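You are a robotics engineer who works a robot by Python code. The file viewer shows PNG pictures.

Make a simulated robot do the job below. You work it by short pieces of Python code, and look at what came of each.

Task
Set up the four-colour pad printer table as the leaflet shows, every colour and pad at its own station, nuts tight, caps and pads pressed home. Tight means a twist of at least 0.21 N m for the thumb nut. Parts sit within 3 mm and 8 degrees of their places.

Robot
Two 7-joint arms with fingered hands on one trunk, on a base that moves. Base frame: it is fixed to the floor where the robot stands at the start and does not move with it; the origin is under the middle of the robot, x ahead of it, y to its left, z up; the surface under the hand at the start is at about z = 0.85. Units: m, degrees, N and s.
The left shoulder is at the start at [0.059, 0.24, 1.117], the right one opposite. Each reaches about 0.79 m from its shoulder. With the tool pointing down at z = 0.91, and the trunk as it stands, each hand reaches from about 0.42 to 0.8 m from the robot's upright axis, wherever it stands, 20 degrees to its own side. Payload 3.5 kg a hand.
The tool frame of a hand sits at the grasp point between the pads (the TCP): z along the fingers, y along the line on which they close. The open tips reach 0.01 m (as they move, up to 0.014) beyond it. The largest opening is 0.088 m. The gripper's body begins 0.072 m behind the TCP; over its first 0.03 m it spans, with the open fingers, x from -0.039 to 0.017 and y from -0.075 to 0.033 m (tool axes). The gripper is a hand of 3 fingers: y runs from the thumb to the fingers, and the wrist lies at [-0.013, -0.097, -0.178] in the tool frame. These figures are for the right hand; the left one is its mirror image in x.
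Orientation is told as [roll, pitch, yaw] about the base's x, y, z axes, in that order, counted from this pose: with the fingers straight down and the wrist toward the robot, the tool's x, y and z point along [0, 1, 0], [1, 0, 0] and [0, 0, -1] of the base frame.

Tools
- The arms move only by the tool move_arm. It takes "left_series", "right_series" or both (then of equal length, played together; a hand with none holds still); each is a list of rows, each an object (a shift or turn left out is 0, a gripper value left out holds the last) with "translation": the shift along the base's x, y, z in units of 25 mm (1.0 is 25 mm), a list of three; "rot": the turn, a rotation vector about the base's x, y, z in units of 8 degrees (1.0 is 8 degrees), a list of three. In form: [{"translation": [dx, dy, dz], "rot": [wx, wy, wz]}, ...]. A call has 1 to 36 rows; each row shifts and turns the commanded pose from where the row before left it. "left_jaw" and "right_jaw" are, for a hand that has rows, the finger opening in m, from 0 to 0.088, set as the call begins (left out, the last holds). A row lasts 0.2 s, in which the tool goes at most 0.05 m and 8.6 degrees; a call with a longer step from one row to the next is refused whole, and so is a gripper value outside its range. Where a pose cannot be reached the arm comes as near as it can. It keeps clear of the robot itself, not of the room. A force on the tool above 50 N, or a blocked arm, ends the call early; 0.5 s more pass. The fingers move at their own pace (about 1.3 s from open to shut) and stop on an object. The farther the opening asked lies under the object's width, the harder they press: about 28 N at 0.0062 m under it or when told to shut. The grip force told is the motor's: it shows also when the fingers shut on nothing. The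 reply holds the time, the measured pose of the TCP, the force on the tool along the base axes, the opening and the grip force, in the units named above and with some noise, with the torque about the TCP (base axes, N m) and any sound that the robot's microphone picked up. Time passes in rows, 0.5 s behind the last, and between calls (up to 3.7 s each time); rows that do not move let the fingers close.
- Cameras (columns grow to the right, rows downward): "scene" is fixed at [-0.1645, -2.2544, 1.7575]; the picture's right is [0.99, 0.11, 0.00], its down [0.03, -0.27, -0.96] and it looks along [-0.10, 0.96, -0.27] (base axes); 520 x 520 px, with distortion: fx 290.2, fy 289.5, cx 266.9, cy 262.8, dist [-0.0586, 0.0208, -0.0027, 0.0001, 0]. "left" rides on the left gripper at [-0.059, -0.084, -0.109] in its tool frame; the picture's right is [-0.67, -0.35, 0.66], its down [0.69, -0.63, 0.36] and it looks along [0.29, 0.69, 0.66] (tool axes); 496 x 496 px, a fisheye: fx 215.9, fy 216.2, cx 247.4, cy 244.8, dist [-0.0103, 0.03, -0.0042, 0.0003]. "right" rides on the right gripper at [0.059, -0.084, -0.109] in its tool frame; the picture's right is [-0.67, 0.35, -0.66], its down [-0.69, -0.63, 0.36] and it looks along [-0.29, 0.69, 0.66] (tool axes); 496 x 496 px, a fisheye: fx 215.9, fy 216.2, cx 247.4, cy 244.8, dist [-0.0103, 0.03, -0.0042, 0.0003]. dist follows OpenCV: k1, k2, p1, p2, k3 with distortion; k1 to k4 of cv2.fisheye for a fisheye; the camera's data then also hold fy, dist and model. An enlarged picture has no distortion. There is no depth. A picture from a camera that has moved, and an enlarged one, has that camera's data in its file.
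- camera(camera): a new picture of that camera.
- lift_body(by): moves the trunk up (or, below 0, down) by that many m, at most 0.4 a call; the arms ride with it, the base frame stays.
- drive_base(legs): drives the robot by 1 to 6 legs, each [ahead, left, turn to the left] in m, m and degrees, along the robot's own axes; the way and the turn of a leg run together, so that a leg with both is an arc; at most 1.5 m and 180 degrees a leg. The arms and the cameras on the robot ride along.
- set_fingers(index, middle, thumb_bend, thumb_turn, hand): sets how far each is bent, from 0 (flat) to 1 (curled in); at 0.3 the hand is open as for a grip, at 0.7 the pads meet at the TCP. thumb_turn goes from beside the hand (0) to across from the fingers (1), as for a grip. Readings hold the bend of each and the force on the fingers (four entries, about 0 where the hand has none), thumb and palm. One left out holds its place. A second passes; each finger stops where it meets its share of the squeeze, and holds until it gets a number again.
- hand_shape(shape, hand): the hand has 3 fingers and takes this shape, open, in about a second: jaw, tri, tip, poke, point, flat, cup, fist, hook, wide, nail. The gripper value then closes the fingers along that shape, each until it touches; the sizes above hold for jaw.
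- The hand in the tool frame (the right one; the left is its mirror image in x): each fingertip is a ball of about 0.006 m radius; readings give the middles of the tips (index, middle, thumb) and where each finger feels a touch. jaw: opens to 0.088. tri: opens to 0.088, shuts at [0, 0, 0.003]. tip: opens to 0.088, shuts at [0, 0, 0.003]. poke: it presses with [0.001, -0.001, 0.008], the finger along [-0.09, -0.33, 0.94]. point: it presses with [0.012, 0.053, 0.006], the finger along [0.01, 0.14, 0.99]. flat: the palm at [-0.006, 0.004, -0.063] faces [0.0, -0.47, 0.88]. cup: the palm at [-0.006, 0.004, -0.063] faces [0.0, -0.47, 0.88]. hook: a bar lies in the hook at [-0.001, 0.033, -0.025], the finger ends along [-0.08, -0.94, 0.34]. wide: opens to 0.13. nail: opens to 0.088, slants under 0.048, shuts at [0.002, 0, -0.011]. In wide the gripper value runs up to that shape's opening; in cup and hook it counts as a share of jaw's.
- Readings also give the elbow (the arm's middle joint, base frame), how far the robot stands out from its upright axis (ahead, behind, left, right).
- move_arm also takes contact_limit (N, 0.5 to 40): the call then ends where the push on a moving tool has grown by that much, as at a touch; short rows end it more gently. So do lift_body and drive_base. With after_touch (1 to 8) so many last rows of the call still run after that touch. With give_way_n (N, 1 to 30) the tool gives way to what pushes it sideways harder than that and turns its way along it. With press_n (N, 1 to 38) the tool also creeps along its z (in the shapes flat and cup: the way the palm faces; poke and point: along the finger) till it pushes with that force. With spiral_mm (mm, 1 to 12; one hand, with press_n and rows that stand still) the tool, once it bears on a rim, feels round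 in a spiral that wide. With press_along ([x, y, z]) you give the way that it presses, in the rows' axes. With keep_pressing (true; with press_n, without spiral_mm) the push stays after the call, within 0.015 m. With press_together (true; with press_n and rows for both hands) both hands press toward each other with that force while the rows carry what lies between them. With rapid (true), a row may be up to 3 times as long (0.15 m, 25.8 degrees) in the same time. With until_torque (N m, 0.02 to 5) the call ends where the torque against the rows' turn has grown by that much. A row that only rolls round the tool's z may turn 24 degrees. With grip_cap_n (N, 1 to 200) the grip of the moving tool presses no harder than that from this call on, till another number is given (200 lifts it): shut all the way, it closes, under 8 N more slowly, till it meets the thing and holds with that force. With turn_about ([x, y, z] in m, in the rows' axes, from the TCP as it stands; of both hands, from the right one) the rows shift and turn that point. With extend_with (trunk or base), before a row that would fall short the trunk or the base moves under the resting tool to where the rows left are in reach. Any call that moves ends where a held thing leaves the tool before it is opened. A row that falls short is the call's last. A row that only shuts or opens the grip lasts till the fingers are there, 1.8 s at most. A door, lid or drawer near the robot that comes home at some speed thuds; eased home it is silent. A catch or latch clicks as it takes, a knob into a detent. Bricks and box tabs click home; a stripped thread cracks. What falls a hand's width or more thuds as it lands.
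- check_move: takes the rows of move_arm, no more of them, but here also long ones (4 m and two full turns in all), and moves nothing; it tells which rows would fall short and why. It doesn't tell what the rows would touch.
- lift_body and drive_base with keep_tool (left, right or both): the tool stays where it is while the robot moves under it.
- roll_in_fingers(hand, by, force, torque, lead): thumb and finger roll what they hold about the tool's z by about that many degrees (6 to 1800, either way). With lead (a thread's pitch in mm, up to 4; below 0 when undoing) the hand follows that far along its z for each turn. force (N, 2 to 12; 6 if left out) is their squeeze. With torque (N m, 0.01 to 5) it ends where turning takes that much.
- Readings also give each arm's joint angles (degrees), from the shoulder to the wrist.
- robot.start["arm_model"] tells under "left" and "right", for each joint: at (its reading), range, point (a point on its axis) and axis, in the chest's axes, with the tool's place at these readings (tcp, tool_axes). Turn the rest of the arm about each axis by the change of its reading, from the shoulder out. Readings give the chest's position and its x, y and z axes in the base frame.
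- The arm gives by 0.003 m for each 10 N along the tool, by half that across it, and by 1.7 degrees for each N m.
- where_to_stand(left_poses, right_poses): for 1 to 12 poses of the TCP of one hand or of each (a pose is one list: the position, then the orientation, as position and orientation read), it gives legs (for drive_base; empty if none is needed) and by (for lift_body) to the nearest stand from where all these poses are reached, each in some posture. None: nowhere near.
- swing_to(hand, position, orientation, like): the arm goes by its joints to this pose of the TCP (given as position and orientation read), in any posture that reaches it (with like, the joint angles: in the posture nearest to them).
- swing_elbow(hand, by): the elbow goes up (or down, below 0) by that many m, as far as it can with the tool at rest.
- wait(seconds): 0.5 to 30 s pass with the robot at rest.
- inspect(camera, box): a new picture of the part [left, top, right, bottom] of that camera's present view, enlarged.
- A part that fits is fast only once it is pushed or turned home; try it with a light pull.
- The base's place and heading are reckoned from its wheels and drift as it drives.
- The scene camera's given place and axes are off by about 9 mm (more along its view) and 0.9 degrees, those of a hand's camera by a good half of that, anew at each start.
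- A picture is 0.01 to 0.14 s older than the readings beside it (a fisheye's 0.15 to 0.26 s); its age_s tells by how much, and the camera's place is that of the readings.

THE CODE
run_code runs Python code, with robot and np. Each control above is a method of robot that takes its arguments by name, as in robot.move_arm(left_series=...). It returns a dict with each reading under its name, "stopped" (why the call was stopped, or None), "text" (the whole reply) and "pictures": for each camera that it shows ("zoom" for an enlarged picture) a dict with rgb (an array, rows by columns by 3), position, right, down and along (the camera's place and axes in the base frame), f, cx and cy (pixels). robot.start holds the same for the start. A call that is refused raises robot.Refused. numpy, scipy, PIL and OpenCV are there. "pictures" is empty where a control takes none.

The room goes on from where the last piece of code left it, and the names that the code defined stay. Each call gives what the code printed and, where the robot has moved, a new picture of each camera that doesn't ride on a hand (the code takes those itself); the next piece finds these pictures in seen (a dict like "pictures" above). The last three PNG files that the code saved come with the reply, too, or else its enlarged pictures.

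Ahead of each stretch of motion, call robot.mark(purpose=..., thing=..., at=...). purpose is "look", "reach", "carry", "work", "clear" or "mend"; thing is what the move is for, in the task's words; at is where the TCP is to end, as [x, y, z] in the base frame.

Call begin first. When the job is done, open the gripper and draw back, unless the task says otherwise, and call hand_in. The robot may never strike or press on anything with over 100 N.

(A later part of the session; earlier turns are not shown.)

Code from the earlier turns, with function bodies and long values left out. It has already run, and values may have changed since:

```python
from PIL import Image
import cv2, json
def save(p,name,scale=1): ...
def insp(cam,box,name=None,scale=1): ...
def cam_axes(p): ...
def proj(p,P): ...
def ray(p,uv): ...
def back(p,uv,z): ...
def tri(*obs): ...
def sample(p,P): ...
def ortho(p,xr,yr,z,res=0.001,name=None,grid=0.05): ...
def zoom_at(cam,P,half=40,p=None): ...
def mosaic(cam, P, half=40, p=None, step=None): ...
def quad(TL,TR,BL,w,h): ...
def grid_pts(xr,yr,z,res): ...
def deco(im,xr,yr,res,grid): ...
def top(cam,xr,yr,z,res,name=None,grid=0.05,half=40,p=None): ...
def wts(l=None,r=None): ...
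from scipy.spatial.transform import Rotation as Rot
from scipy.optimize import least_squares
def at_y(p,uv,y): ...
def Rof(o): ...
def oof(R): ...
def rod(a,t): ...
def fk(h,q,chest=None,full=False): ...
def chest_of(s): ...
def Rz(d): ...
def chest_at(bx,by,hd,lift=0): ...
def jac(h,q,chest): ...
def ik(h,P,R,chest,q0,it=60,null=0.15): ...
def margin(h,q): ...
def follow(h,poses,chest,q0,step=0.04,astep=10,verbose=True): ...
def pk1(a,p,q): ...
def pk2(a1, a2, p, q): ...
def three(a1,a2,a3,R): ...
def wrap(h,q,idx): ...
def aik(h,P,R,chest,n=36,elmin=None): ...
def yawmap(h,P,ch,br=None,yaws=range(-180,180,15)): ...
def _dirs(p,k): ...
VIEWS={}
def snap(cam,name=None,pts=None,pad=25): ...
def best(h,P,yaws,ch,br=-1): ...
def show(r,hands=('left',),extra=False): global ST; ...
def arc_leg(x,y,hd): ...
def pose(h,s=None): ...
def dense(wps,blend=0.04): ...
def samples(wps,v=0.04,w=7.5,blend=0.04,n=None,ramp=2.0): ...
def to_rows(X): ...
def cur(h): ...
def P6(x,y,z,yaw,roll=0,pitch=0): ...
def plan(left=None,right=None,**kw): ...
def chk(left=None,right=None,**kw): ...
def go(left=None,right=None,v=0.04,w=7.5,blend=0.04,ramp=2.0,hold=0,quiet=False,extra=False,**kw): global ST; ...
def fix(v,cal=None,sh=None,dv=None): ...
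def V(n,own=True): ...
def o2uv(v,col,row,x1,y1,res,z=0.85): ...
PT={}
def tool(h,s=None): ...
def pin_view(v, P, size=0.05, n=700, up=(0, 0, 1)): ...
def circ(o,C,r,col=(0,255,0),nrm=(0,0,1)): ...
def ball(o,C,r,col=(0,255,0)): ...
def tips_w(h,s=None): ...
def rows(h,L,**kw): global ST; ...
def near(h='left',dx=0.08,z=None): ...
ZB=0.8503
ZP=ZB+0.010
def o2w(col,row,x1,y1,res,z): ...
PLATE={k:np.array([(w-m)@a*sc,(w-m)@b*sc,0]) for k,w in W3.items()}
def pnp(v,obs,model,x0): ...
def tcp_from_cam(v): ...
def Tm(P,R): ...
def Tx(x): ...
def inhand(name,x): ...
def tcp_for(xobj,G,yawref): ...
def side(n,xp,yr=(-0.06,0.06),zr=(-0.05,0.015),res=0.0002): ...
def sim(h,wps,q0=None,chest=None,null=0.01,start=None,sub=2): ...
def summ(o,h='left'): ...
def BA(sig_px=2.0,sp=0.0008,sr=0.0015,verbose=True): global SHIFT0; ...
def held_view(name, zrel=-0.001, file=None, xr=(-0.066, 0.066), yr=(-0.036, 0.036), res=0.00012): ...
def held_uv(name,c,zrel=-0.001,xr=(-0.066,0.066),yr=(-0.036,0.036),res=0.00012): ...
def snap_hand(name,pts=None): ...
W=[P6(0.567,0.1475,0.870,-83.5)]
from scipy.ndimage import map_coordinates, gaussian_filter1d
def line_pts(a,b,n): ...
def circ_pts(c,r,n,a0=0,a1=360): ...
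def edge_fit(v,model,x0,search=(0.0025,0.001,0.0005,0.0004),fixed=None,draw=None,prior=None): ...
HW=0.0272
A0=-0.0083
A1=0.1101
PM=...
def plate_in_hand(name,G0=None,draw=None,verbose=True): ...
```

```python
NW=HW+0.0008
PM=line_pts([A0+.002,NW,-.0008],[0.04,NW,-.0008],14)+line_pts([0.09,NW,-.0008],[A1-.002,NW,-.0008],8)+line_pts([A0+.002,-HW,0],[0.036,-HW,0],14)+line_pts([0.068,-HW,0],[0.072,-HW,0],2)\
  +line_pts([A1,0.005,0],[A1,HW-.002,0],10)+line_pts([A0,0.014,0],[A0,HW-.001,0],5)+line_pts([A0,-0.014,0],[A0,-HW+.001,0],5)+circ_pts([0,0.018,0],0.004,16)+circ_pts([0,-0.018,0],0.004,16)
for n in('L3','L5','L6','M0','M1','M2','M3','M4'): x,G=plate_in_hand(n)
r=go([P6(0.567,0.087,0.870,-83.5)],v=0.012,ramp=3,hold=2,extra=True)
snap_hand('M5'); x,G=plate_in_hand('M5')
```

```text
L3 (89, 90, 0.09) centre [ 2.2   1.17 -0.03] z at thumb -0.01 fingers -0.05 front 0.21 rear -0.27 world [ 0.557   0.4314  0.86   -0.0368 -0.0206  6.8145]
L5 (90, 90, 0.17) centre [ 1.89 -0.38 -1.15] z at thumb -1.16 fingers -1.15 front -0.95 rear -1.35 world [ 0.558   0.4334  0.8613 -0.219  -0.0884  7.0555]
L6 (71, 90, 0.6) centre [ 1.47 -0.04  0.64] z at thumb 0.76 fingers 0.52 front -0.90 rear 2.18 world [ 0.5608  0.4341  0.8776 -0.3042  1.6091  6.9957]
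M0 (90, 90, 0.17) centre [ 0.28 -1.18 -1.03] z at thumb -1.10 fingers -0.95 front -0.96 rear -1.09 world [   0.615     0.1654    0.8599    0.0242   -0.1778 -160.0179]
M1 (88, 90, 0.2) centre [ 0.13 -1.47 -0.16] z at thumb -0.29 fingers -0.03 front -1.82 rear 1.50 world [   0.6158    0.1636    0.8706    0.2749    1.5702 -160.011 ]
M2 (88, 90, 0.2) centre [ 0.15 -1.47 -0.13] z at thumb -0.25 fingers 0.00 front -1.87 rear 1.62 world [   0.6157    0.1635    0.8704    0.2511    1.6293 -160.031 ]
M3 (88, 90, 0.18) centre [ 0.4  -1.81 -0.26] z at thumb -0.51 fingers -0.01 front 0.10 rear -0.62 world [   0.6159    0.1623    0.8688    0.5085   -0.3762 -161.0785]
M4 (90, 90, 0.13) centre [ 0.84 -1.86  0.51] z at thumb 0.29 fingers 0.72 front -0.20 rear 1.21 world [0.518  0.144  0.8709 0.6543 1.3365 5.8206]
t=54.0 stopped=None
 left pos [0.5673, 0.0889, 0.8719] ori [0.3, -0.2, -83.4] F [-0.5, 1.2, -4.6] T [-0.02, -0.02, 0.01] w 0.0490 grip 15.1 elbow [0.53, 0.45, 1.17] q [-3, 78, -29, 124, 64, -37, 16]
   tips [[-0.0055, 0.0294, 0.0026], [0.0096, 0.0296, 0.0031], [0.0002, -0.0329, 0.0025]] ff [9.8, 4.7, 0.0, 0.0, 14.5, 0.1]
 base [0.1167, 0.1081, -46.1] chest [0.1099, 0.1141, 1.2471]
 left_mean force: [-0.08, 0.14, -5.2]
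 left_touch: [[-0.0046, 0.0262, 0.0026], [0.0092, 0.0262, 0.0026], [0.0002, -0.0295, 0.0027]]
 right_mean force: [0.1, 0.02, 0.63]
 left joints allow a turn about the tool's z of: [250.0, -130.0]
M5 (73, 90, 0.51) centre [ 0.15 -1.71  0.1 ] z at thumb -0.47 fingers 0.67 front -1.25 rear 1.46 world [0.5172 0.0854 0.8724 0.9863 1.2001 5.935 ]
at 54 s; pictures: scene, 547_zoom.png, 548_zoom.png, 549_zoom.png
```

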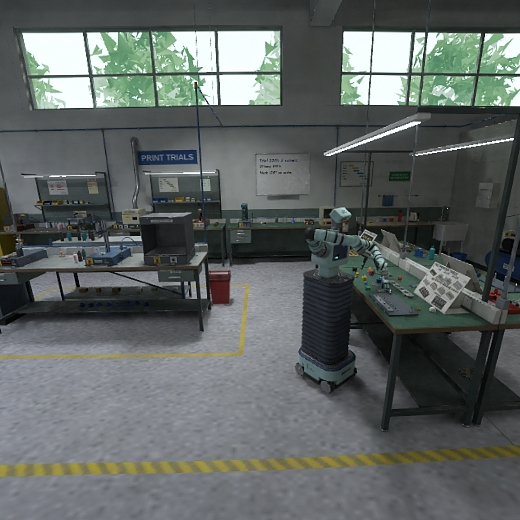

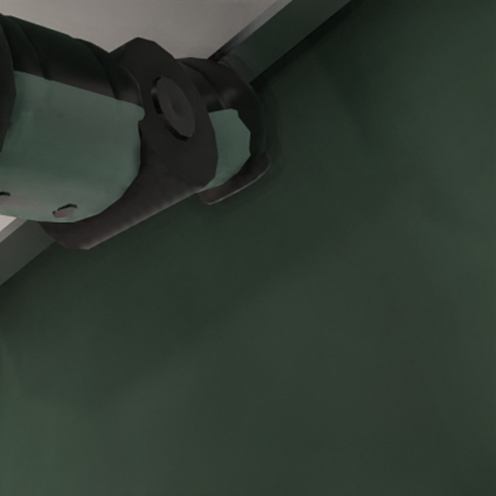

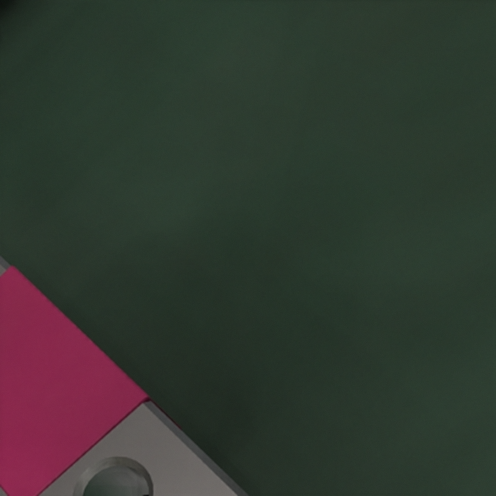

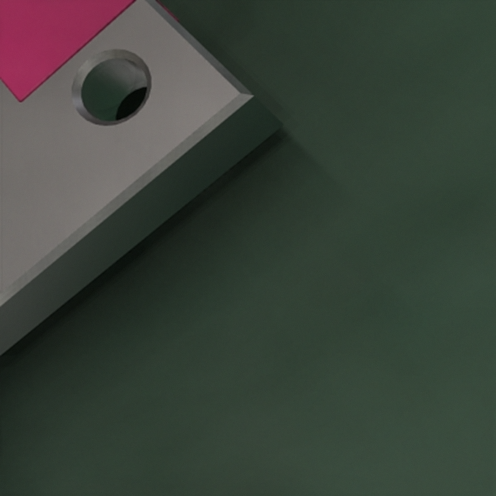

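```python
x4,G4=plate_in_hand('M4'); x,G=plate_in_hand('M5',G4)
Image.fromarray(np.vstack([held_view('M4'),held_view('M5')])).save('a.png')
```

```text
M4 (90, 90, 0.13) centre [ 0.84 -1.86  0.51] z at thumb 0.29 fingers 0.72 front -0.20 rear 1.21 world [0.518  0.144  0.8709 0.6543 1.3365 5.8206]
M5 (73, 90, 0.54) centre [ 0.15 -1.71  0.11] z at thumb -0.46 fingers 0.67 front -1.24 rear 1.45 world [0.5172 0.0854 0.8723 0.9754 1.1907 5.9351]
at 54 s; pictures: a.png
```

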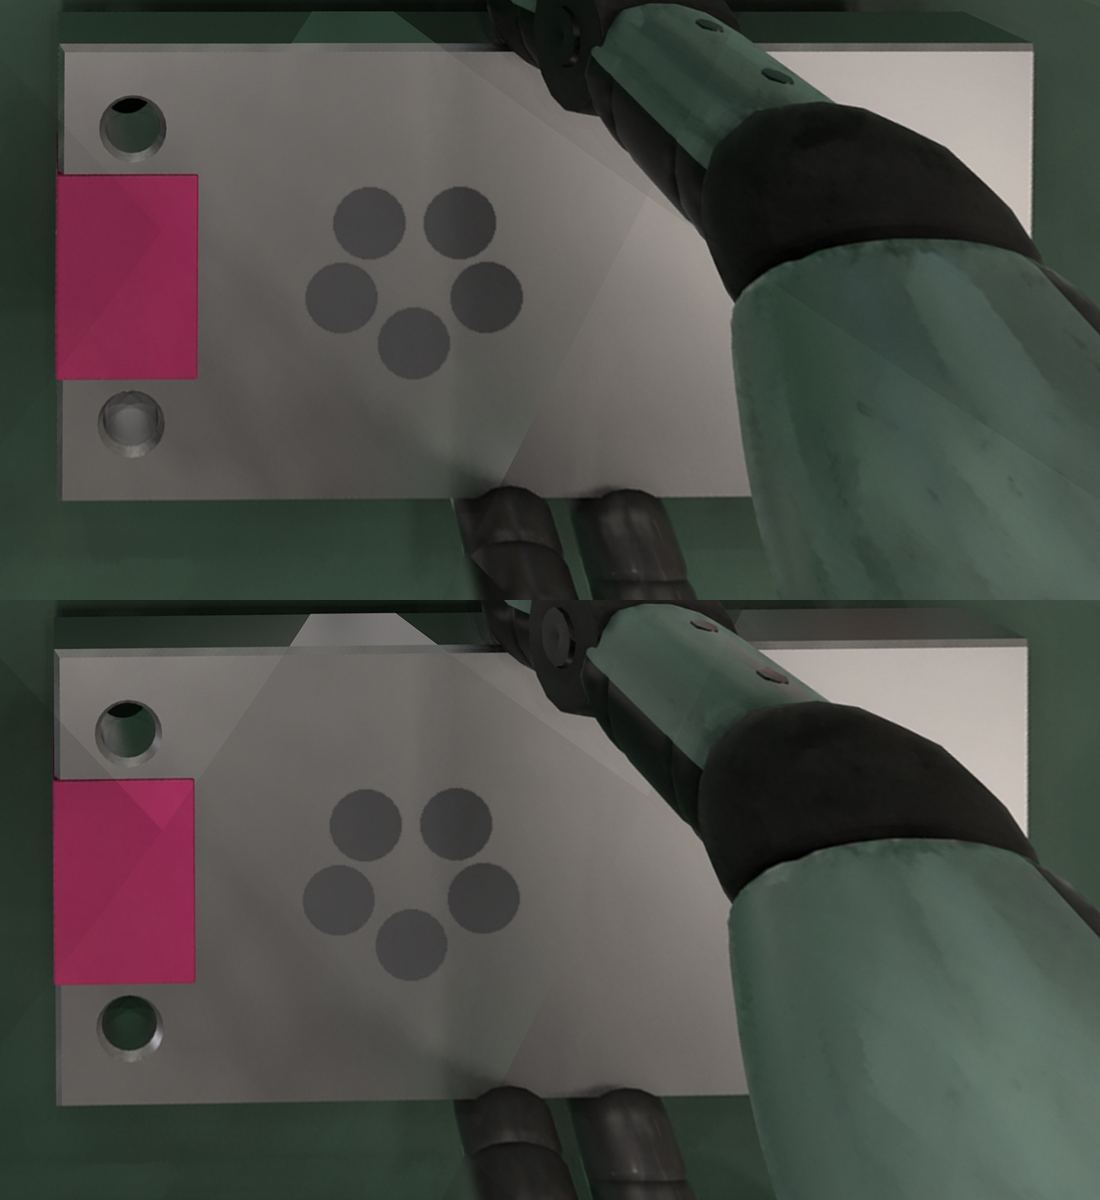

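```python
AY=6.55; U=np.array([np.cos(np.radians(AY)),np.sin(np.radians(AY)),0]); Vv=np.array([-U[1],U[0],0]); ZT=0.8667
S2=np.array([0.5257,-0.1398,ZT]); STN=[S2-Vv*0.076*(i-1) for i in range(4)]
tg=tcp_for(np.r_[STN[1]+[0,0,0.010],0,0,AY],G,-83); print(tg.round(4))
hov=tg+[0,0,0.013,0,0,0]; c=cur('left'); ori=tg[3:]
W=[np.r_[0.53,0.075,0.908,ori],np.r_[0.51,0.0,0.909,ori],np.r_[0.54,-0.07,0.908,ori],np.r_[tg[:2],0.90,ori],hov]
chk(W); print(summ(sim('left',W)))
robot.mark(purpose='carry',thing='magenta plate',at=tg[:3].tolist())
r=go(W,v=0.012,ramp=3,blend=0.03,hold=2,extra=True)
pins=np.array([s+Vv*b+[0,0,0.007] for s in STN for b in(0.018,-0.018)])
snap_hand('M6',pins[:6]); x,G=plate_in_hand('M6',G)
ortho(V('M6',own=False),(0.45,0.57),(-0.26,-0.02),0.874,0.0002,'a.png',grid=0.02)
```

```text
[  0.5764  -0.1357   0.8768   1.2751  -1.1932 -82.8511]
10 rows: every row is in reach
left fingertips at the last pose, as now bent (base frame): [[0.574, -0.166, 0.886], [0.589, -0.166, 0.886], [0.571, -0.104, 0.885]]
minmarg 11 err 0.000 maxdq 5 elbow min [0.56 0.25 1.07] end q [ 34.  44. -41. 100.  63. -65.  28.] elbow [0.56 0.25 1.07]
t=59.9 stopped=None
 left pos [0.5756, -0.1389, 0.8872] ori [1.3, -1.1, -82.7] F [0.6, 0.5, -5.5] T [0.0, 0.0, 0.0] w 0.0509 grip 14.9 elbow [0.56, 0.25, 1.07] q [34, 44, -42, 101, 63, -66, 30]
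   tips [[-0.0055, 0.0294, 0.0026], [0.0096, 0.0296, 0.0031], [0.0002, -0.0329, 0.0025]] ff [9.6, 4.4, 0.0, 0.0, 14.1, 0.0]
 base [0.1167, 0.1081, -46.1] chest [0.1106, 0.1119, 1.2455]
 left_mean force: [-0.38, -0.18, -5.33]
 left_touch: [[-0.0041, 0.0256, 0.0036], [0.01, 0.0262, 0.0027], [-0.0002, -0.0297, 0.0029]]
 right_mean force: [0.19, 0.25, 0.1]
 left joints allow a turn about the tool's z of: [250.0, -120.0]
M6 (55, 90, 0.56) centre [-0.09 -1.04  1.77] z at thumb 1.95 fingers 1.58 front 1.77 rear 1.77 world [ 0.5252 -0.1434  0.886  -1.4524 -1.1785  7.26  ]
at 60 s; pictures: scene, a.png
```

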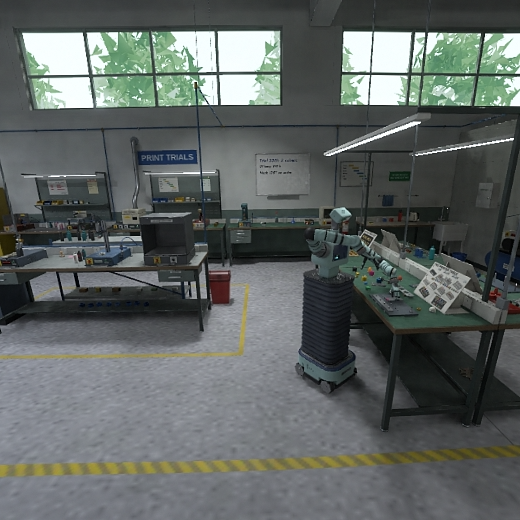

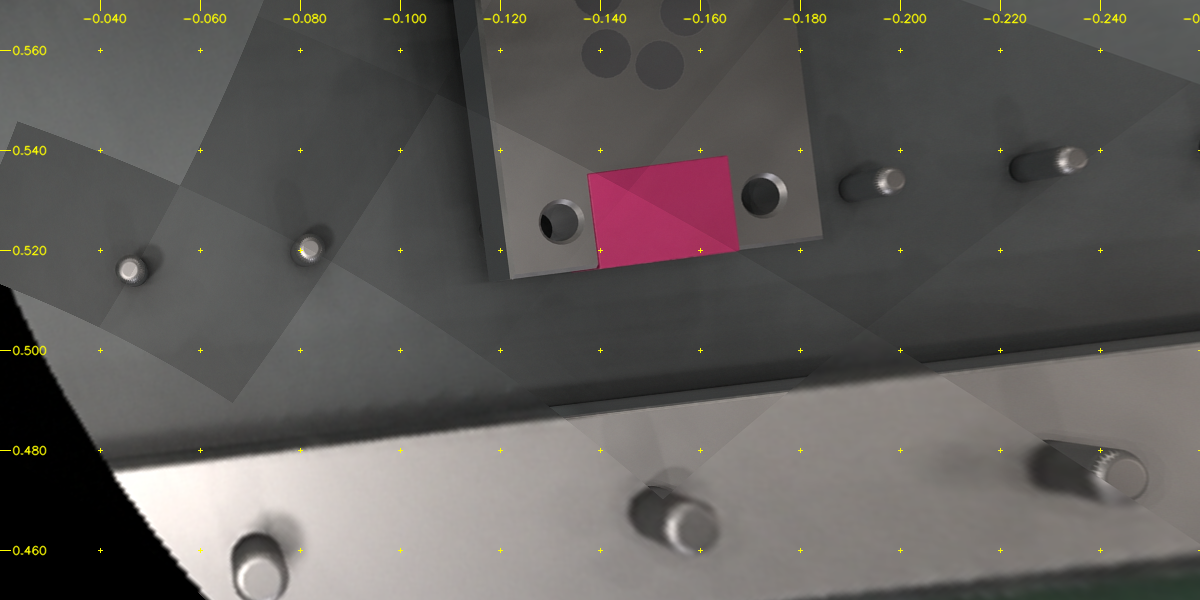

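```python
def enh(im,g=0.6): return (255*(im/255.)**g).astype(np.uint8)
Image.fromarray(enh(held_view('M6'))).save('a.png')
```

```text
at 60 s; pictures: a.png
```

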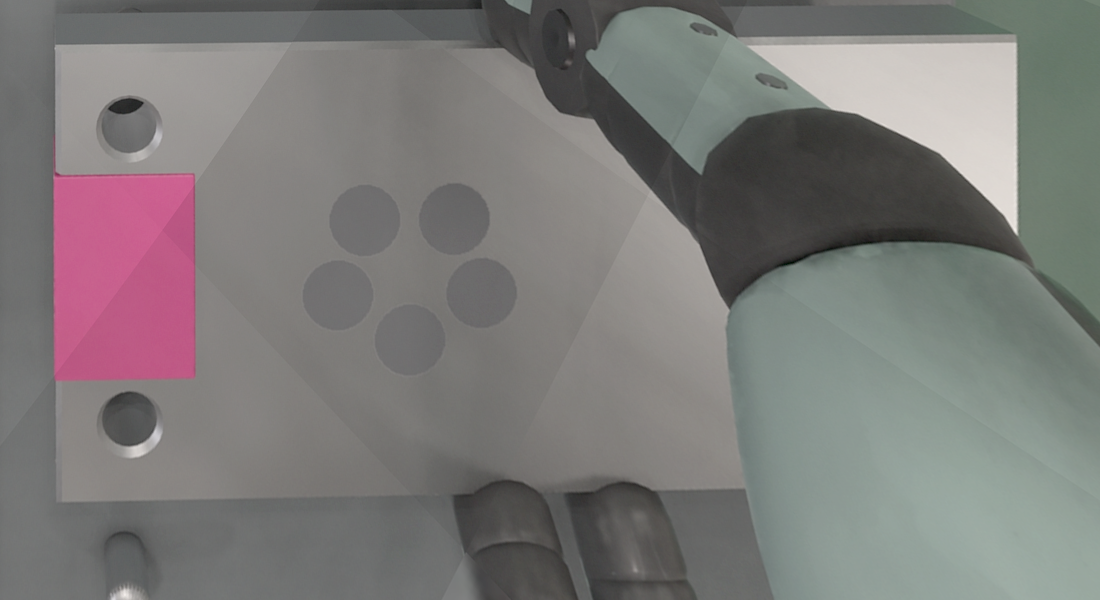

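```python
PLATE.update(h1=np.array([0,0.018,0]),h2=np.array([0,-0.018,0]),FL=np.array([A0,HW,0]),FR=np.array([A0,-HW,0]),BL=np.array([A1,HW,0]),BR=np.array([A1,-HW,0]),t1=np.array([0.0078,0.0123,0]),t2=np.array([0.0078,-0.0123,0]))
def plate_manual(name,picks,refine=True):
    P,R=tcp_from_cam(VIEWS[name]); T=Tm(P,R)@Tm(np.array([-0.051,-0.0015,-0.001]),np.diag([1.,-1,-1])); x0=np.r_[T[:3,3],Rot.from_matrix(T[:3,:3]).as_euler('xyz',degrees=True)]
    v=V(name,own=False); x,e=pnp(v,{k:held_uv(name,c) for k,c in picks.items()},PLATE,x0); print('pnp',x.round(4),round(e,1))
    if refine: x,q=edge_fit(v,PM,x,search=(0.0004,0.0003)); print('fit',x.round(4),q)
    G=inhand(name,x); f=lambda a,b:((G@[a,b,0,1])[:3]*1e3).round(2)
    print('centre',f(0.051,0),'z at thumb %.2f fingers %.2f front %.2f rear %.2f'%(f(0.051,0.0275)[2],f(0.051,-0.0275)[2],f(-0.009,0)[2],f(0.111,0)[2]))
    return x,G
x,G=plate_manual('M6',dict(h1=(129.5,128),h2=(130,424),FL=(61,51),FR=(62,501),BL=(1016,42),t1=(194,175),t2=(195,377)))
PINM={'p%d'%(i+1):np.array([0,-0.076*(i//2)+(0.018 if i%2==0 else -0.018),0]) for i in range(8)}
def pins_fit(name,picks,x1,y1,res,z):
    v=V(name,own=False); obs={k:proj(v,o2w(*c,x1,y1,res,z)) for k,c in picks.items()}; ks=list(obs)
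    M=np.array([PINM[k] for k in ks]); Uv=np.array([obs[k] for k in ks])
    s=least_squares(lambda y:np.r_[(proj(v,M@Rz(y[3]).T+y[:3])-Uv).ravel(),(y[2]-0.874)/0.002],[*STN[0][:2],0.874,AY],x_scale=[.001]*3+[1])
    y=s.x; print('pins: station1',y.round(4),'res',np.abs(s.fun).max().round(1)); return [y[:3]+Rz(y[3])@np.array([0,-0.076*i,0]) for i in range(4)],y[3]
st,ay=pins_fit('M6',dict(p1=(129,270),p2=(310,248),p5=(891,180),p6=(1072,159)),0.57,-0.02,0.0002,0.874)
bot=(Tx(x)@[0,0,-0.010,1])[:3]; print('pins',st[1].round(4),'holes at the bottom',bot.round(4),'d',(st[1]-bot).round(4),'dyaw',ay-x[5]); Image.fromarray(np.zeros((8,8,3),np.uint8)).save('a.png')
```

```text
pnp [ 0.5259 -0.1424  0.8873 -1.3022 -0.0862  7.2598] 1.3
fit [ 0.5258 -0.1426  0.8872 -1.0761 -0.1205  7.2998] (86, 90, 0.09)
centre [ 0.62 -1.8   1.45] z at thumb 1.45 fingers 1.45 front 0.34 rear 2.56
pins: station1 [ 0.5181 -0.0639  0.8752  6.7143] res 1.1
pins [ 0.5269 -0.1393  0.8752] holes at the bottom [ 0.5259 -0.1428  0.8773] d [ 0.0011  0.0035 -0.0021] dyaw -0.5854928105444177
at 60 s; pictures: a.png
```

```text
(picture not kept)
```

```python
r=rows('left',[[0.0006,0.0015,0,0.5,0,-0.3],[0.0005,0.0016,0,0.5,0,-0.3],[0,0,0]],quiet=True)
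r=rows('left',[[0,0,-0.0015]]*9+[[0,0,0]],contact_limit=6)
r=show(robot.wait(seconds=0.5),extra=True)
snap_hand('M7',pins[:6]); 
Image.fromarray(enh(held_view('M7'))).save('a.png')
```

```text
t=63.2 stopped=stopped in row 10 (left hand): the force on the tool changed by as much as was asked; the commanded pose now lies on the row's line, as far along as the tool got
 left pos [0.5759, -0.1344, 0.8786] ori [1.1, 0.1, -83.3] F [-0.3, -0.8, -3.4] T [-0.01, -0.03, 0.01] w 0.0501 grip 15.2 elbow [0.56, 0.25, 1.07] q [34, 44, -42, 100, 64, -65, 28]
   tips [[-0.0044, 0.0304, 0.0024], [0.009, 0.0301, 0.0026], [-0.001, -0.0329, 0.0027]] ff [10.0, 5.2, 0.0, 0.0, 14.2, 0.1]
 base [0.1166, 0.1081, -46.1] chest [0.1102, 0.112, 1.2455]
 left_touch: [[-0.0045, 0.027, 0.0027], [0.0093, 0.0267, 0.0026], [-0.0016, -0.0293, 0.0027]]
 left joints allow a turn about the tool's z of: [250.0, -120.0]
 stopped in row 10 (left hand): the force on the tool changed by as much as was asked; the commanded pose now lies on the row's line, as far along as the tool got
t=63.7 stopped=None
 left pos [0.576, -0.1345, 0.8787] ori [1.1, 0.1, -83.3] F [-0.9, 0.0, -2.1] T [-0.02, 0.01, 0.04] w 0.0501 grip 15.2 elbow [0.56, 0.25, 1.07] q [34, 44, -42, 100, 64, -65, 28]
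   tips [[-0.0044, 0.0304, 0.0024], [0.009, 0.0301, 0.0026], [-0.001, -0.0329, 0.0027]] ff [9.8, 4.9, 0.0, 0.0, 14.4, 0.1]
 base [0.1166, 0.1081, -46.1] chest [0.1101, 0.112, 1.2455]
 left_mean force: [-0.89, -0.66, -2.9]
 left_touch: [[-0.0054, 0.0264, 0.0024], [0.0095, 0.0265, 0.0028], [-0.0012, -0.029, 0.0034]]
 right_mean force: [0.2, 0.08, 0.02]
at 64 s; pictures: scene, a.png
```

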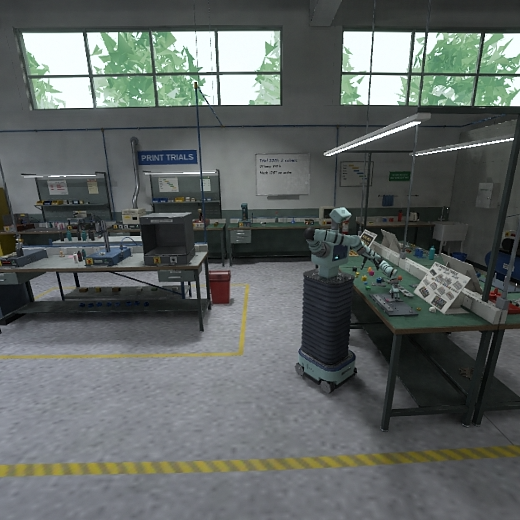

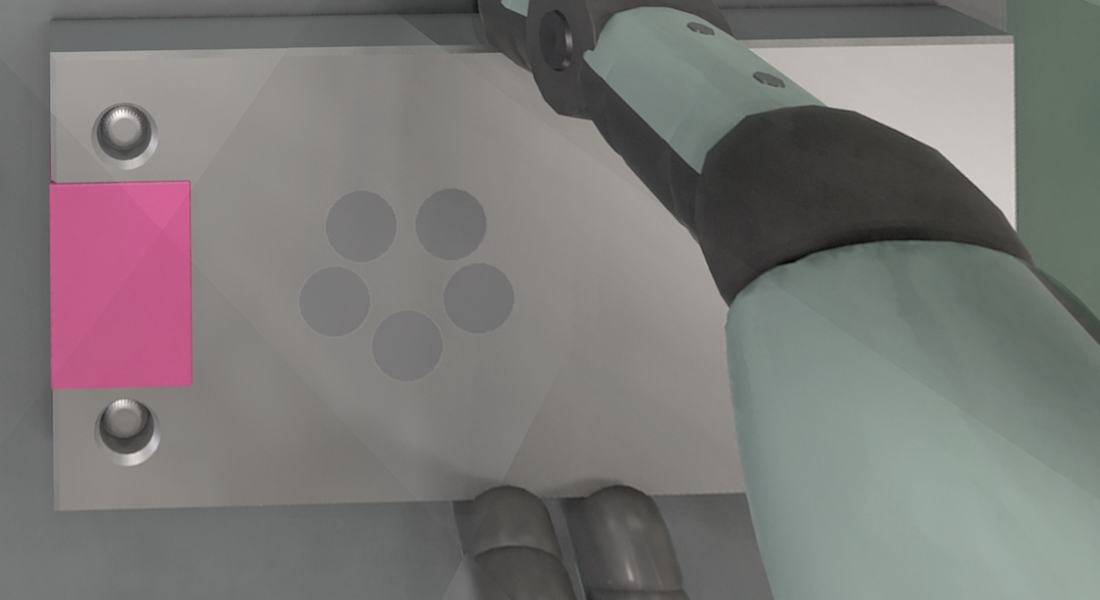

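```python
robot.mark(purpose='clear',thing='magenta plate',at=[0.57,-0.12,0.95])
r=rows('left',[[0,0,-0.001],[0,0,0],[0,0,0]],left_jaw=0.068,quiet=True)
c=cur('left'); r=go([P6(c[0],c[1],0.945,c[5])],v=0.025,hold=2)
vv=snap('left','A1',np.vstack([pins,grid_pts((0.5,0.66),(-0.18,-0.1),0.877,0.02).reshape(-1,3)]),pad=3)
ortho(V('A1'),(0.44,0.68),(-0.26,0.03),0.8767,0.0003,'a.png',grid=0.02)
FA=-4.15; fa=np.array([np.cos(np.radians(FA)),np.sin(np.radians(FA)),0]); piv=np.r_[(PT['Fc2'][:2]+PT['Fc3'][:2])/2,ZB]+fa*0.0008
def arc_pose(piv,a,phi,lean,yaw,sgn,L=0.106,h0=0.0057):
    t=np.radians(phi); B=piv+a*(-L*np.cos(t)+h0*np.sin(t))+np.array([0,0,L*np.sin(t)+h0*np.cos(t)])
    o=[sgn*lean,0,yaw]; return np.r_[B-Rof(o)[:,2]*0.003,o]
up=[arc_pose(piv,fa,ph,min(-25+ph,25) if ph<=50 else 25*(90-ph)/40,FA-270,1) for ph in range(0,91,10)]
for u_ in up: print(u_.round(3))
pre=up[0]+[0,0,0.07,0,0,0]
W0=[P6(0.56,0.05,0.98,-150),pre,up[0]]
o=sim('left',W0); print(summ(o))
o2=sim('left',up[1:],o[-1][1],start=up[0]); print(summ(o2))
piv2=np.array([0.635,0.21,ZB]); dn=[arc_pose(piv2,U,ph,0,AY-90,-1) for ph in range(90,-1,-10)]
o3=sim('left',dn,o2[-1][1],start=up[-1]); print(summ(o3))
```

```text
t=66.3 stopped=None
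 left pos [0.5751, -0.1345, 0.946] ori [0.2, 0.1, -83.3] F [0.6, 0.7, 0.3] T [-0.03, 0.03, -0.02] w 0.0692 grip 0.2 elbow [0.58, 0.25, 1.1] q [39, 49, -40, 106, 73, -73, 35]
 base [0.1166, 0.1081, -46.1] chest [0.1105, 0.1129, 1.2463]
 left_mean force: [-0.19, -0.32, -0.05]
 right_mean force: [0.1, -0.39, -0.6]
 left joints allow a turn about the tool's z of: [260.0, -120.0]
[   0.523    0.266    0.859  -25.       0.    -274.15 ]
[   0.526    0.266    0.877  -15.       0.    -274.15 ]
[   0.532    0.265    0.895   -5.       0.    -274.15 ]
[   0.541    0.265    0.911    5.       0.    -274.15 ]
[   0.553    0.264    0.926   15.       0.    -274.15 ]
[   0.568    0.263    0.938   25.       0.    -274.15 ]
[   0.583    0.262    0.948   18.75     0.    -274.15 ]
[   0.6      0.26     0.955   12.5      0.    -274.15 ]
[   0.617    0.259    0.959    6.25     0.    -274.15 ]
[   0.636    0.258    0.959    0.       0.    -274.15 ]
minmarg 2 err 0.017 maxdq 8 elbow min [0.58 0.25 1.1 ] end q [  12.   73.  -67.  137.   91. -149.  -86.] elbow [0.54 0.41 1.14]
minmarg 5 err 0.000 maxdq 6 elbow min [0.54 0.41 1.14] end q [  21.   94.  -43.  122.  120. -128. -143.] elbow [0.56 0.42 1.26]
minmarg 0 err 0.000 maxdq 20 elbow min [0.48 0.5  1.23] end q [-38.  85. -12. 126.  64. -17.  -2.] elbow [0.48 0.5  1.23]
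at 66 s; pictures: scene, a.png
```

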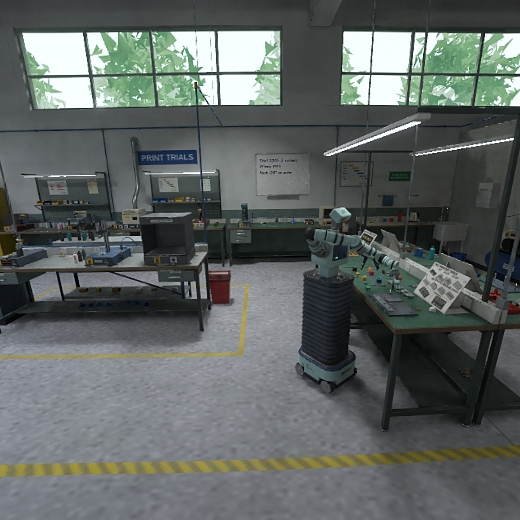

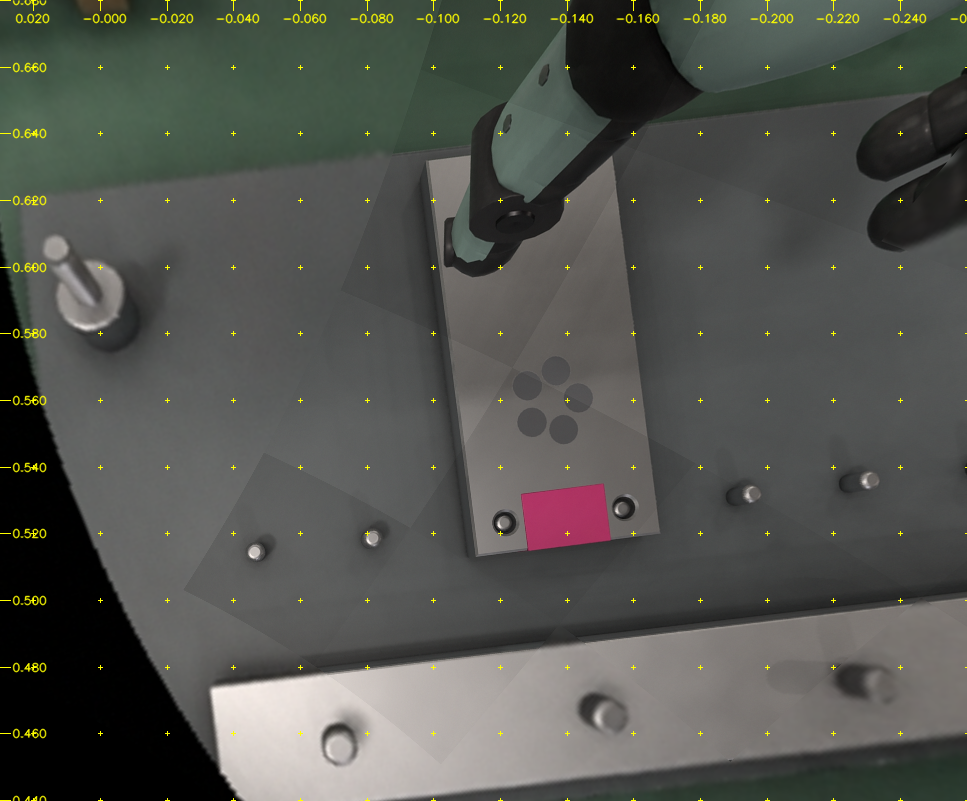

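```python
def mkup(yaw,sgn,l0=-15,l1=20):
    ph1=l1-l0
    return [arc_pose(piv,fa,ph,l0+ph if ph<=ph1 else l1*(90-ph)/(90-ph1),yaw,sgn) for ph in range(0,91,5)]
for nm,yaw,sgn,yaw2 in(('A',FA-270,1,AY-90),('B',FA-90,-1,AY-270)):
  for l0 in(-10,-20):
    up=mkup(yaw,sgn,l0); pre=up[0]+[0,0,0.07,0,0,0]
    o=sim('left',[P6(0.57,0.08,0.99,(yaw-83)/2),pre,up[0]]); print(nm,l0,summ(o))
    o2=sim('left',up[1:],o[-1][1],start=up[0]); print('   ',summ(o2))
    dn=[arc_pose(piv2,U,ph,0,yaw2,1) for ph in range(90,-1,-10)]
    o3=sim('left',dn[:1],o2[-1][1],start=up[-1]); print('   ',summ(o3))
    o4=sim('left',dn[1:],o3[-1][1],start=dn[0]); print('   ',summ(o4))
Image.fromarray(np.zeros((8,8,3),np.uint8)).save('a.png')
```

```text
A -10 minmarg 2 err 0.000 maxdq 7 elbow min [0.58 0.25 1.1 ] end q [  -1.   72.  -43.  134.   99. -145. -109.] elbow [0.52 0.44 1.13]
    minmarg 10 err 0.000 maxdq 5 elbow min [0.52 0.44 1.14] end q [   9.   89.  -28.  122.  124. -140. -138.] elbow [0.55 0.43 1.23]
    minmarg 1 err 0.000 maxdq 7 elbow min [0.56 0.43 1.23] end q [-64.  98.  30. 113. 138. -28. -53.] elbow [0.49 0.48 1.31]
    minmarg 1 err 0.000 maxdq 19 elbow min [0.47 0.5  1.23] end q [-38.  84. -12. 126.  64. -18.  -3.] elbow [0.47 0.5  1.23]
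A -20 minmarg 1 err 0.010 maxdq 8 elbow min [0.58 0.25 1.1 ] end q [   6.   73.  -57.  136.   93. -148.  -95.] elbow [0.53 0.42 1.14]
    minmarg 7 err 0.000 maxdq 6 elbow min [0.53 0.42 1.14] end q [  14.   92.  -35.  122.  121. -133. -141.] elbow [0.56 0.42 1.25]
    minmarg 0 err 0.000 maxdq 8 elbow min [0.57 0.41 1.24] end q [-65.  98.  30. 113. 138. -28. -54.] elbow [0.49 0.48 1.31]
    minmarg 0 err 0.001 maxdq 19 elbow min [0.47 0.5  1.23] end q [-38.  84. -11. 126.  64. -18.  -3.] elbow [0.47 0.5  1.23]
B -10 minmarg 2 err 0.000 maxdq 17 elbow min [0.58 0.25 1.1 ] end q [-55.  58.  13. 125.  95. -37. -56.] elbow [0.35 0.55 1.18]
    minmarg 11 err 0.000 maxdq 6 elbow min [0.35 0.55 1.18] end q [-48.  77.  28. 109. 133. -60. -50.] elbow [0.44 0.52 1.23]
    minmarg 7 err 0.000 maxdq 3 elbow min [0.58 0.39 1.2 ] end q [  24.   80.  -36.  114.  144. -157. -113.] elbow [0.58 0.39 1.2 ]
    minmarg 8 err 0.000 maxdq 3 elbow min [0.55 0.38 1.12] end q [  17.   66.  -47.  122.  124. -149. -102.] elbow [0.55 0.38 1.12]
B -20 minmarg 1 err 0.000 maxdq 17 elbow min [0.58 0.25 1.1 ] end q [-58.  52.  12. 128.  82. -31. -59.] elbow [0.31 0.55 1.17]
    minmarg 8 err 0.000 maxdq 7 elbow min [0.32 0.55 1.17] end q [-49.  78.  28. 109. 133. -60. -51.] elbow [0.44 0.52 1.23]
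    minmarg 7 err 0.000 maxdq 3 elbow min [0.58 0.39 1.2 ] end q [  24.   80.  -36.  114.  144. -157. -113.] elbow [0.58 0.39 1.2 ]
    minmarg 8 err 0.000 maxdq 3 elbow min [0.55 0.38 1.12] end q [  17.   66.  -47.  122.  124. -148. -102.] elbow [0.55 0.38 1.12]
at 66 s; pictures: a.png
```

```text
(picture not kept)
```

```python
up=mkup(FA-90,-1,-15,20); pre=up[0]+[0,0,0.045,0,0,0]
robot.mark(purpose='mend',thing='yellow plate',at=up[0][:3].tolist())
r=robot.hand_shape(shape='tip',hand='left'); ST=r
W=[np.r_[0.55,0.20,0.96,up[0][3]*0.7,0,-92],np.r_[pre[:2],0.94,pre[3:]],pre]
chk(W+[up[0]]); print(summ(sim('left',W)))
r=go(W,blend=0.03,hold=2,left_jaw=0.068,extra=True); print(r['left_bend'])
vv=snap('left','F0',np.vstack([near(dx=0.04),grid_pts((0.5,0.64),(0.22,0.31),0.86,0.02).reshape(-1,3)]),pad=3)
o=pin_view(V('F0'),tool('left')[0]+[0.01,0,-0.02],0.2,900); Image.fromarray(enh(o['rgb'],0.75)).save('a.png')
```

```text
15 rows: every row is in reach
left fingertips at the last pose, as now bent (base frame): [[0.521, 0.218, 0.857], [0.524, 0.27, 0.895], [0.529, 0.317, 0.858]]
minmarg 1 err 0.001 maxdq 21 elbow min [0.58 0.25 1.1 ] end q [-61.  54.  23. 133.  92. -41. -53.] elbow [0.32 0.56 1.19]
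t=71.0 stopped=None
 left pos [0.527, 0.2671, 0.9047] ori [14.8, -0.1, -94.1] F [0.1, 0.7, -0.5] T [0.02, 0.01, 0.02] w 0.0685 grip 0.0 elbow [0.3, 0.56, 1.18] q [-60, 50, 25, 133, 94, -47, -53]
   tips [[-0.0001, 0.0392, 0.0027], [0.008, -0.0034, -0.0398], [0.0001, -0.0408, 0.003]] ff [0.0, 0.1, 0.0, 0.0, 0.1, 0.0]
 base [0.1166, 0.1081, -46.1] chest [0.1091, 0.1149, 1.2435]
 left_mean force: [-0.28, -0.01, -0.06]
 right_mean force: [0.04, -0.06, 0.07]
 left joints allow a turn about the tool's z of: [180.0, -60.0]
[0.38, 0.93, 0.38, 1.0]
at 71 s; pictures: scene, a.png
```

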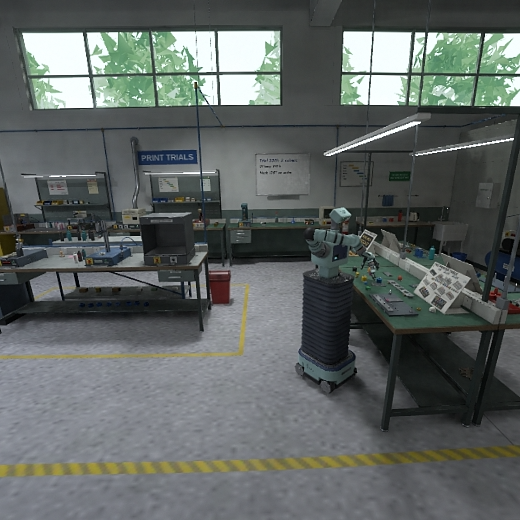

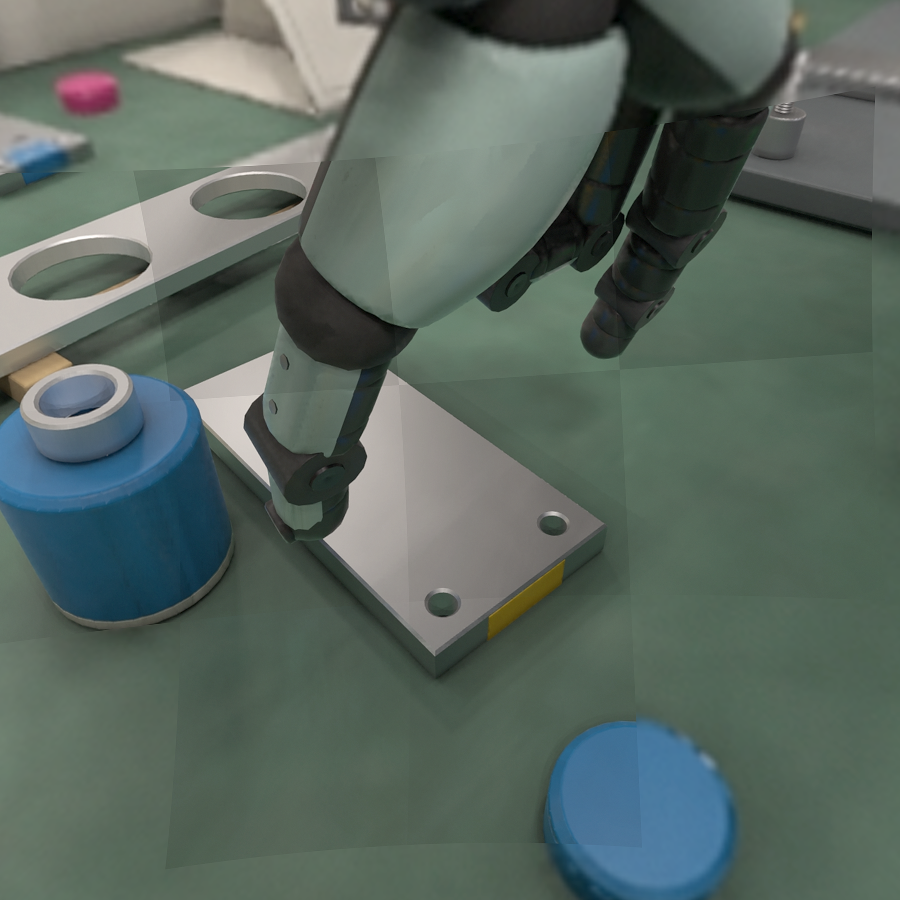

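```python
h1=back(o,(442,602),ZP); h2=back(o,(552,524),ZP); print(h1.round(4),h2.round(4),((h1+h2)/2+fa*0.005).round(4),up[0].round(4))
r=go([up[0]+[0,0,0.004,0,0,0]],v=0.015,quiet=True)
r=rows('left',[[0,0,0]]*5,press_n=3)
r=rows('left',[[0,0,0]]*5,press_n=3,left_jaw=0.0,grip_cap_n=10)
vv=snap('left','F1',near(dx=0.04),pad=3)
o=pin_view(V('F1'),tool('left')[0]+[0.01,0,0],0.13,800); Image.fromarray(enh(o['rgb'],0.75)).save('a.png')
```

```text
[0.522  0.2849 0.8603] [0.5192 0.2495 0.8603] [0.5256 0.2668 0.8603] [  0.5234   0.2659   0.8589  15.       0.     -94.15  ]
t=73.7 stopped=None
 left pos [0.5229, 0.2651, 0.8609] ori [15.3, -0.2, -94.0] F [0.2, 0.0, 0.1] T [0.01, -0.02, 0.02] w 0.0685 grip 0.1 elbow [0.3, 0.54, 1.15] q [-55, 47, 17, 128, 89, -45, -57]
   tips [[-0.0001, 0.0392, 0.0027], [0.008, -0.0034, -0.0398], [0.0001, -0.0408, 0.003]] ff [0.0, 0.0, 0.0, 0.1, 0.0, 0.1]
 base [0.1167, 0.1081, -46.1] chest [0.109, 0.1147, 1.2435]
 left_mean force: [-0.2, 0.21, -0.11]
 right_mean force: [-0.35, 0.04, -0.01]
 left joints allow a turn about the tool's z of: [290.0, -60.0]
t=76.4 stopped=None
 left pos [0.5219, 0.2651, 0.8602] ori [15.3, -0.2, -94.0] F [0.4, -0.8, 2.1] T [0.02, -0.02, 0.02] w 0.0504 grip 9.9 elbow [0.3, 0.54, 1.15] q [-55, 46, 17, 128, 89, -45, -57]
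   tips [[0.0002, 0.0294, 0.0022], [0.0084, -0.0024, -0.0492], [0.0, -0.0322, 0.0014]] ff [10.0, 0.1, 0.1, 0.0, 10.1, 0.1]
 base [0.1167, 0.1081, -46.1] chest [0.1092, 0.1144, 1.2435]
 left_mean force: [0.47, 0.38, 3.31]
 left_touch: [[0.0004, 0.0261, 0.0039], None, [0.0002, -0.0305, 0.0034]]
 right_mean force: [-0.36, 0.01, 0.06]
 left joints allow a turn about the tool's z of: [290.0, -60.0]
at 76 s; pictures: scene, a.png
```

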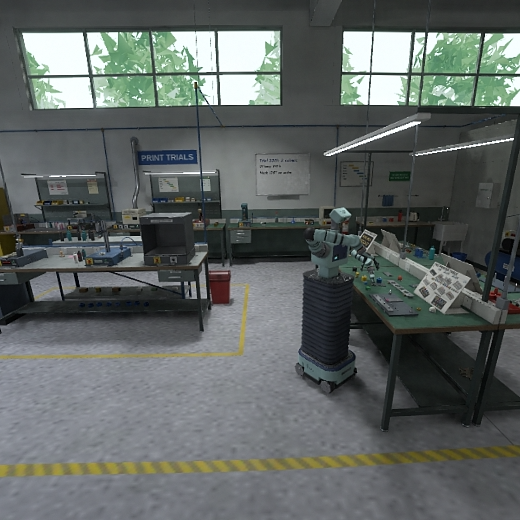

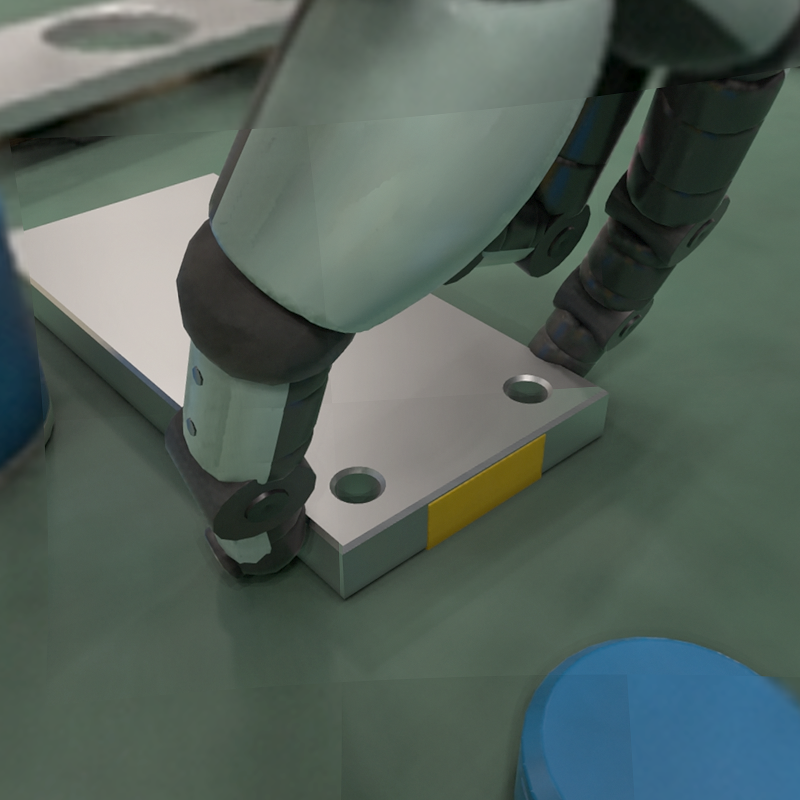

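```python
def mkup(yaw,sgn,l0=-15,l1=20,L=0.108):
    ph1=l1-l0
    return [arc_pose(piv,fa,ph,l0+ph if ph<=ph1 else l1*(90-ph)/(90-ph1),yaw,sgn,L=L) for ph in range(0,91,5)]
up=mkup(FA-90,-1); up=[u_+[0,0,0.0015,0,0,0] for u_ in up]
robot.mark(purpose='mend',thing='yellow plate',at=up[-1][:3].tolist())
r=go(up[1:],v=0.008,w=5,ramp=2,blend=0.004,hold=2,extra=True)
vv=snap('left','F2',np.vstack([near(dx=0.04),near(dx=0.04,z=0.9),near(dx=0.04,z=0.85)]),pad=3)
o=pin_view(V('F2'),tool('left')[0]+[0,0,-0.03],0.17,800); Image.fromarray(enh(o['rgb'],0.75)).save('a.png')
p=insp('scene',[355,255,400,300],'b.png',1.5)
```

```text
t=82.4 stopped=None
 left pos [0.6362, 0.2593, 0.9625] ori [-0.3, 0.1, -94.1] F [0.0, 1.0, -2.8] T [0.0, -0.01, -0.01] w 0.0504 grip 10.3 elbow [0.44, 0.53, 1.22] q [-46, 74, 30, 110, 131, -65, -46]
   tips [[0.0002, 0.0294, 0.0022], [0.0084, -0.0024, -0.0492], [-0.0004, -0.0331, 0.003]] ff [8.8, 0.0, 0.0, 0.1, 9.2, 0.1]
 base [0.1167, 0.1081, -46.1] chest [0.1105, 0.1158, 1.2427]
 left_mean force: [-0.27, 0.11, -3.44]
 left_touch: [[0.0002, 0.0259, 0.0034], None, [-0.0014, -0.0303, 0.003]]
 right_mean force: [-0.17, 0.08, -0.07]
 left joints allow a turn about the tool's z of: [210.0, -40.0]
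at 82 s; pictures: scene, a.png, b.png
```

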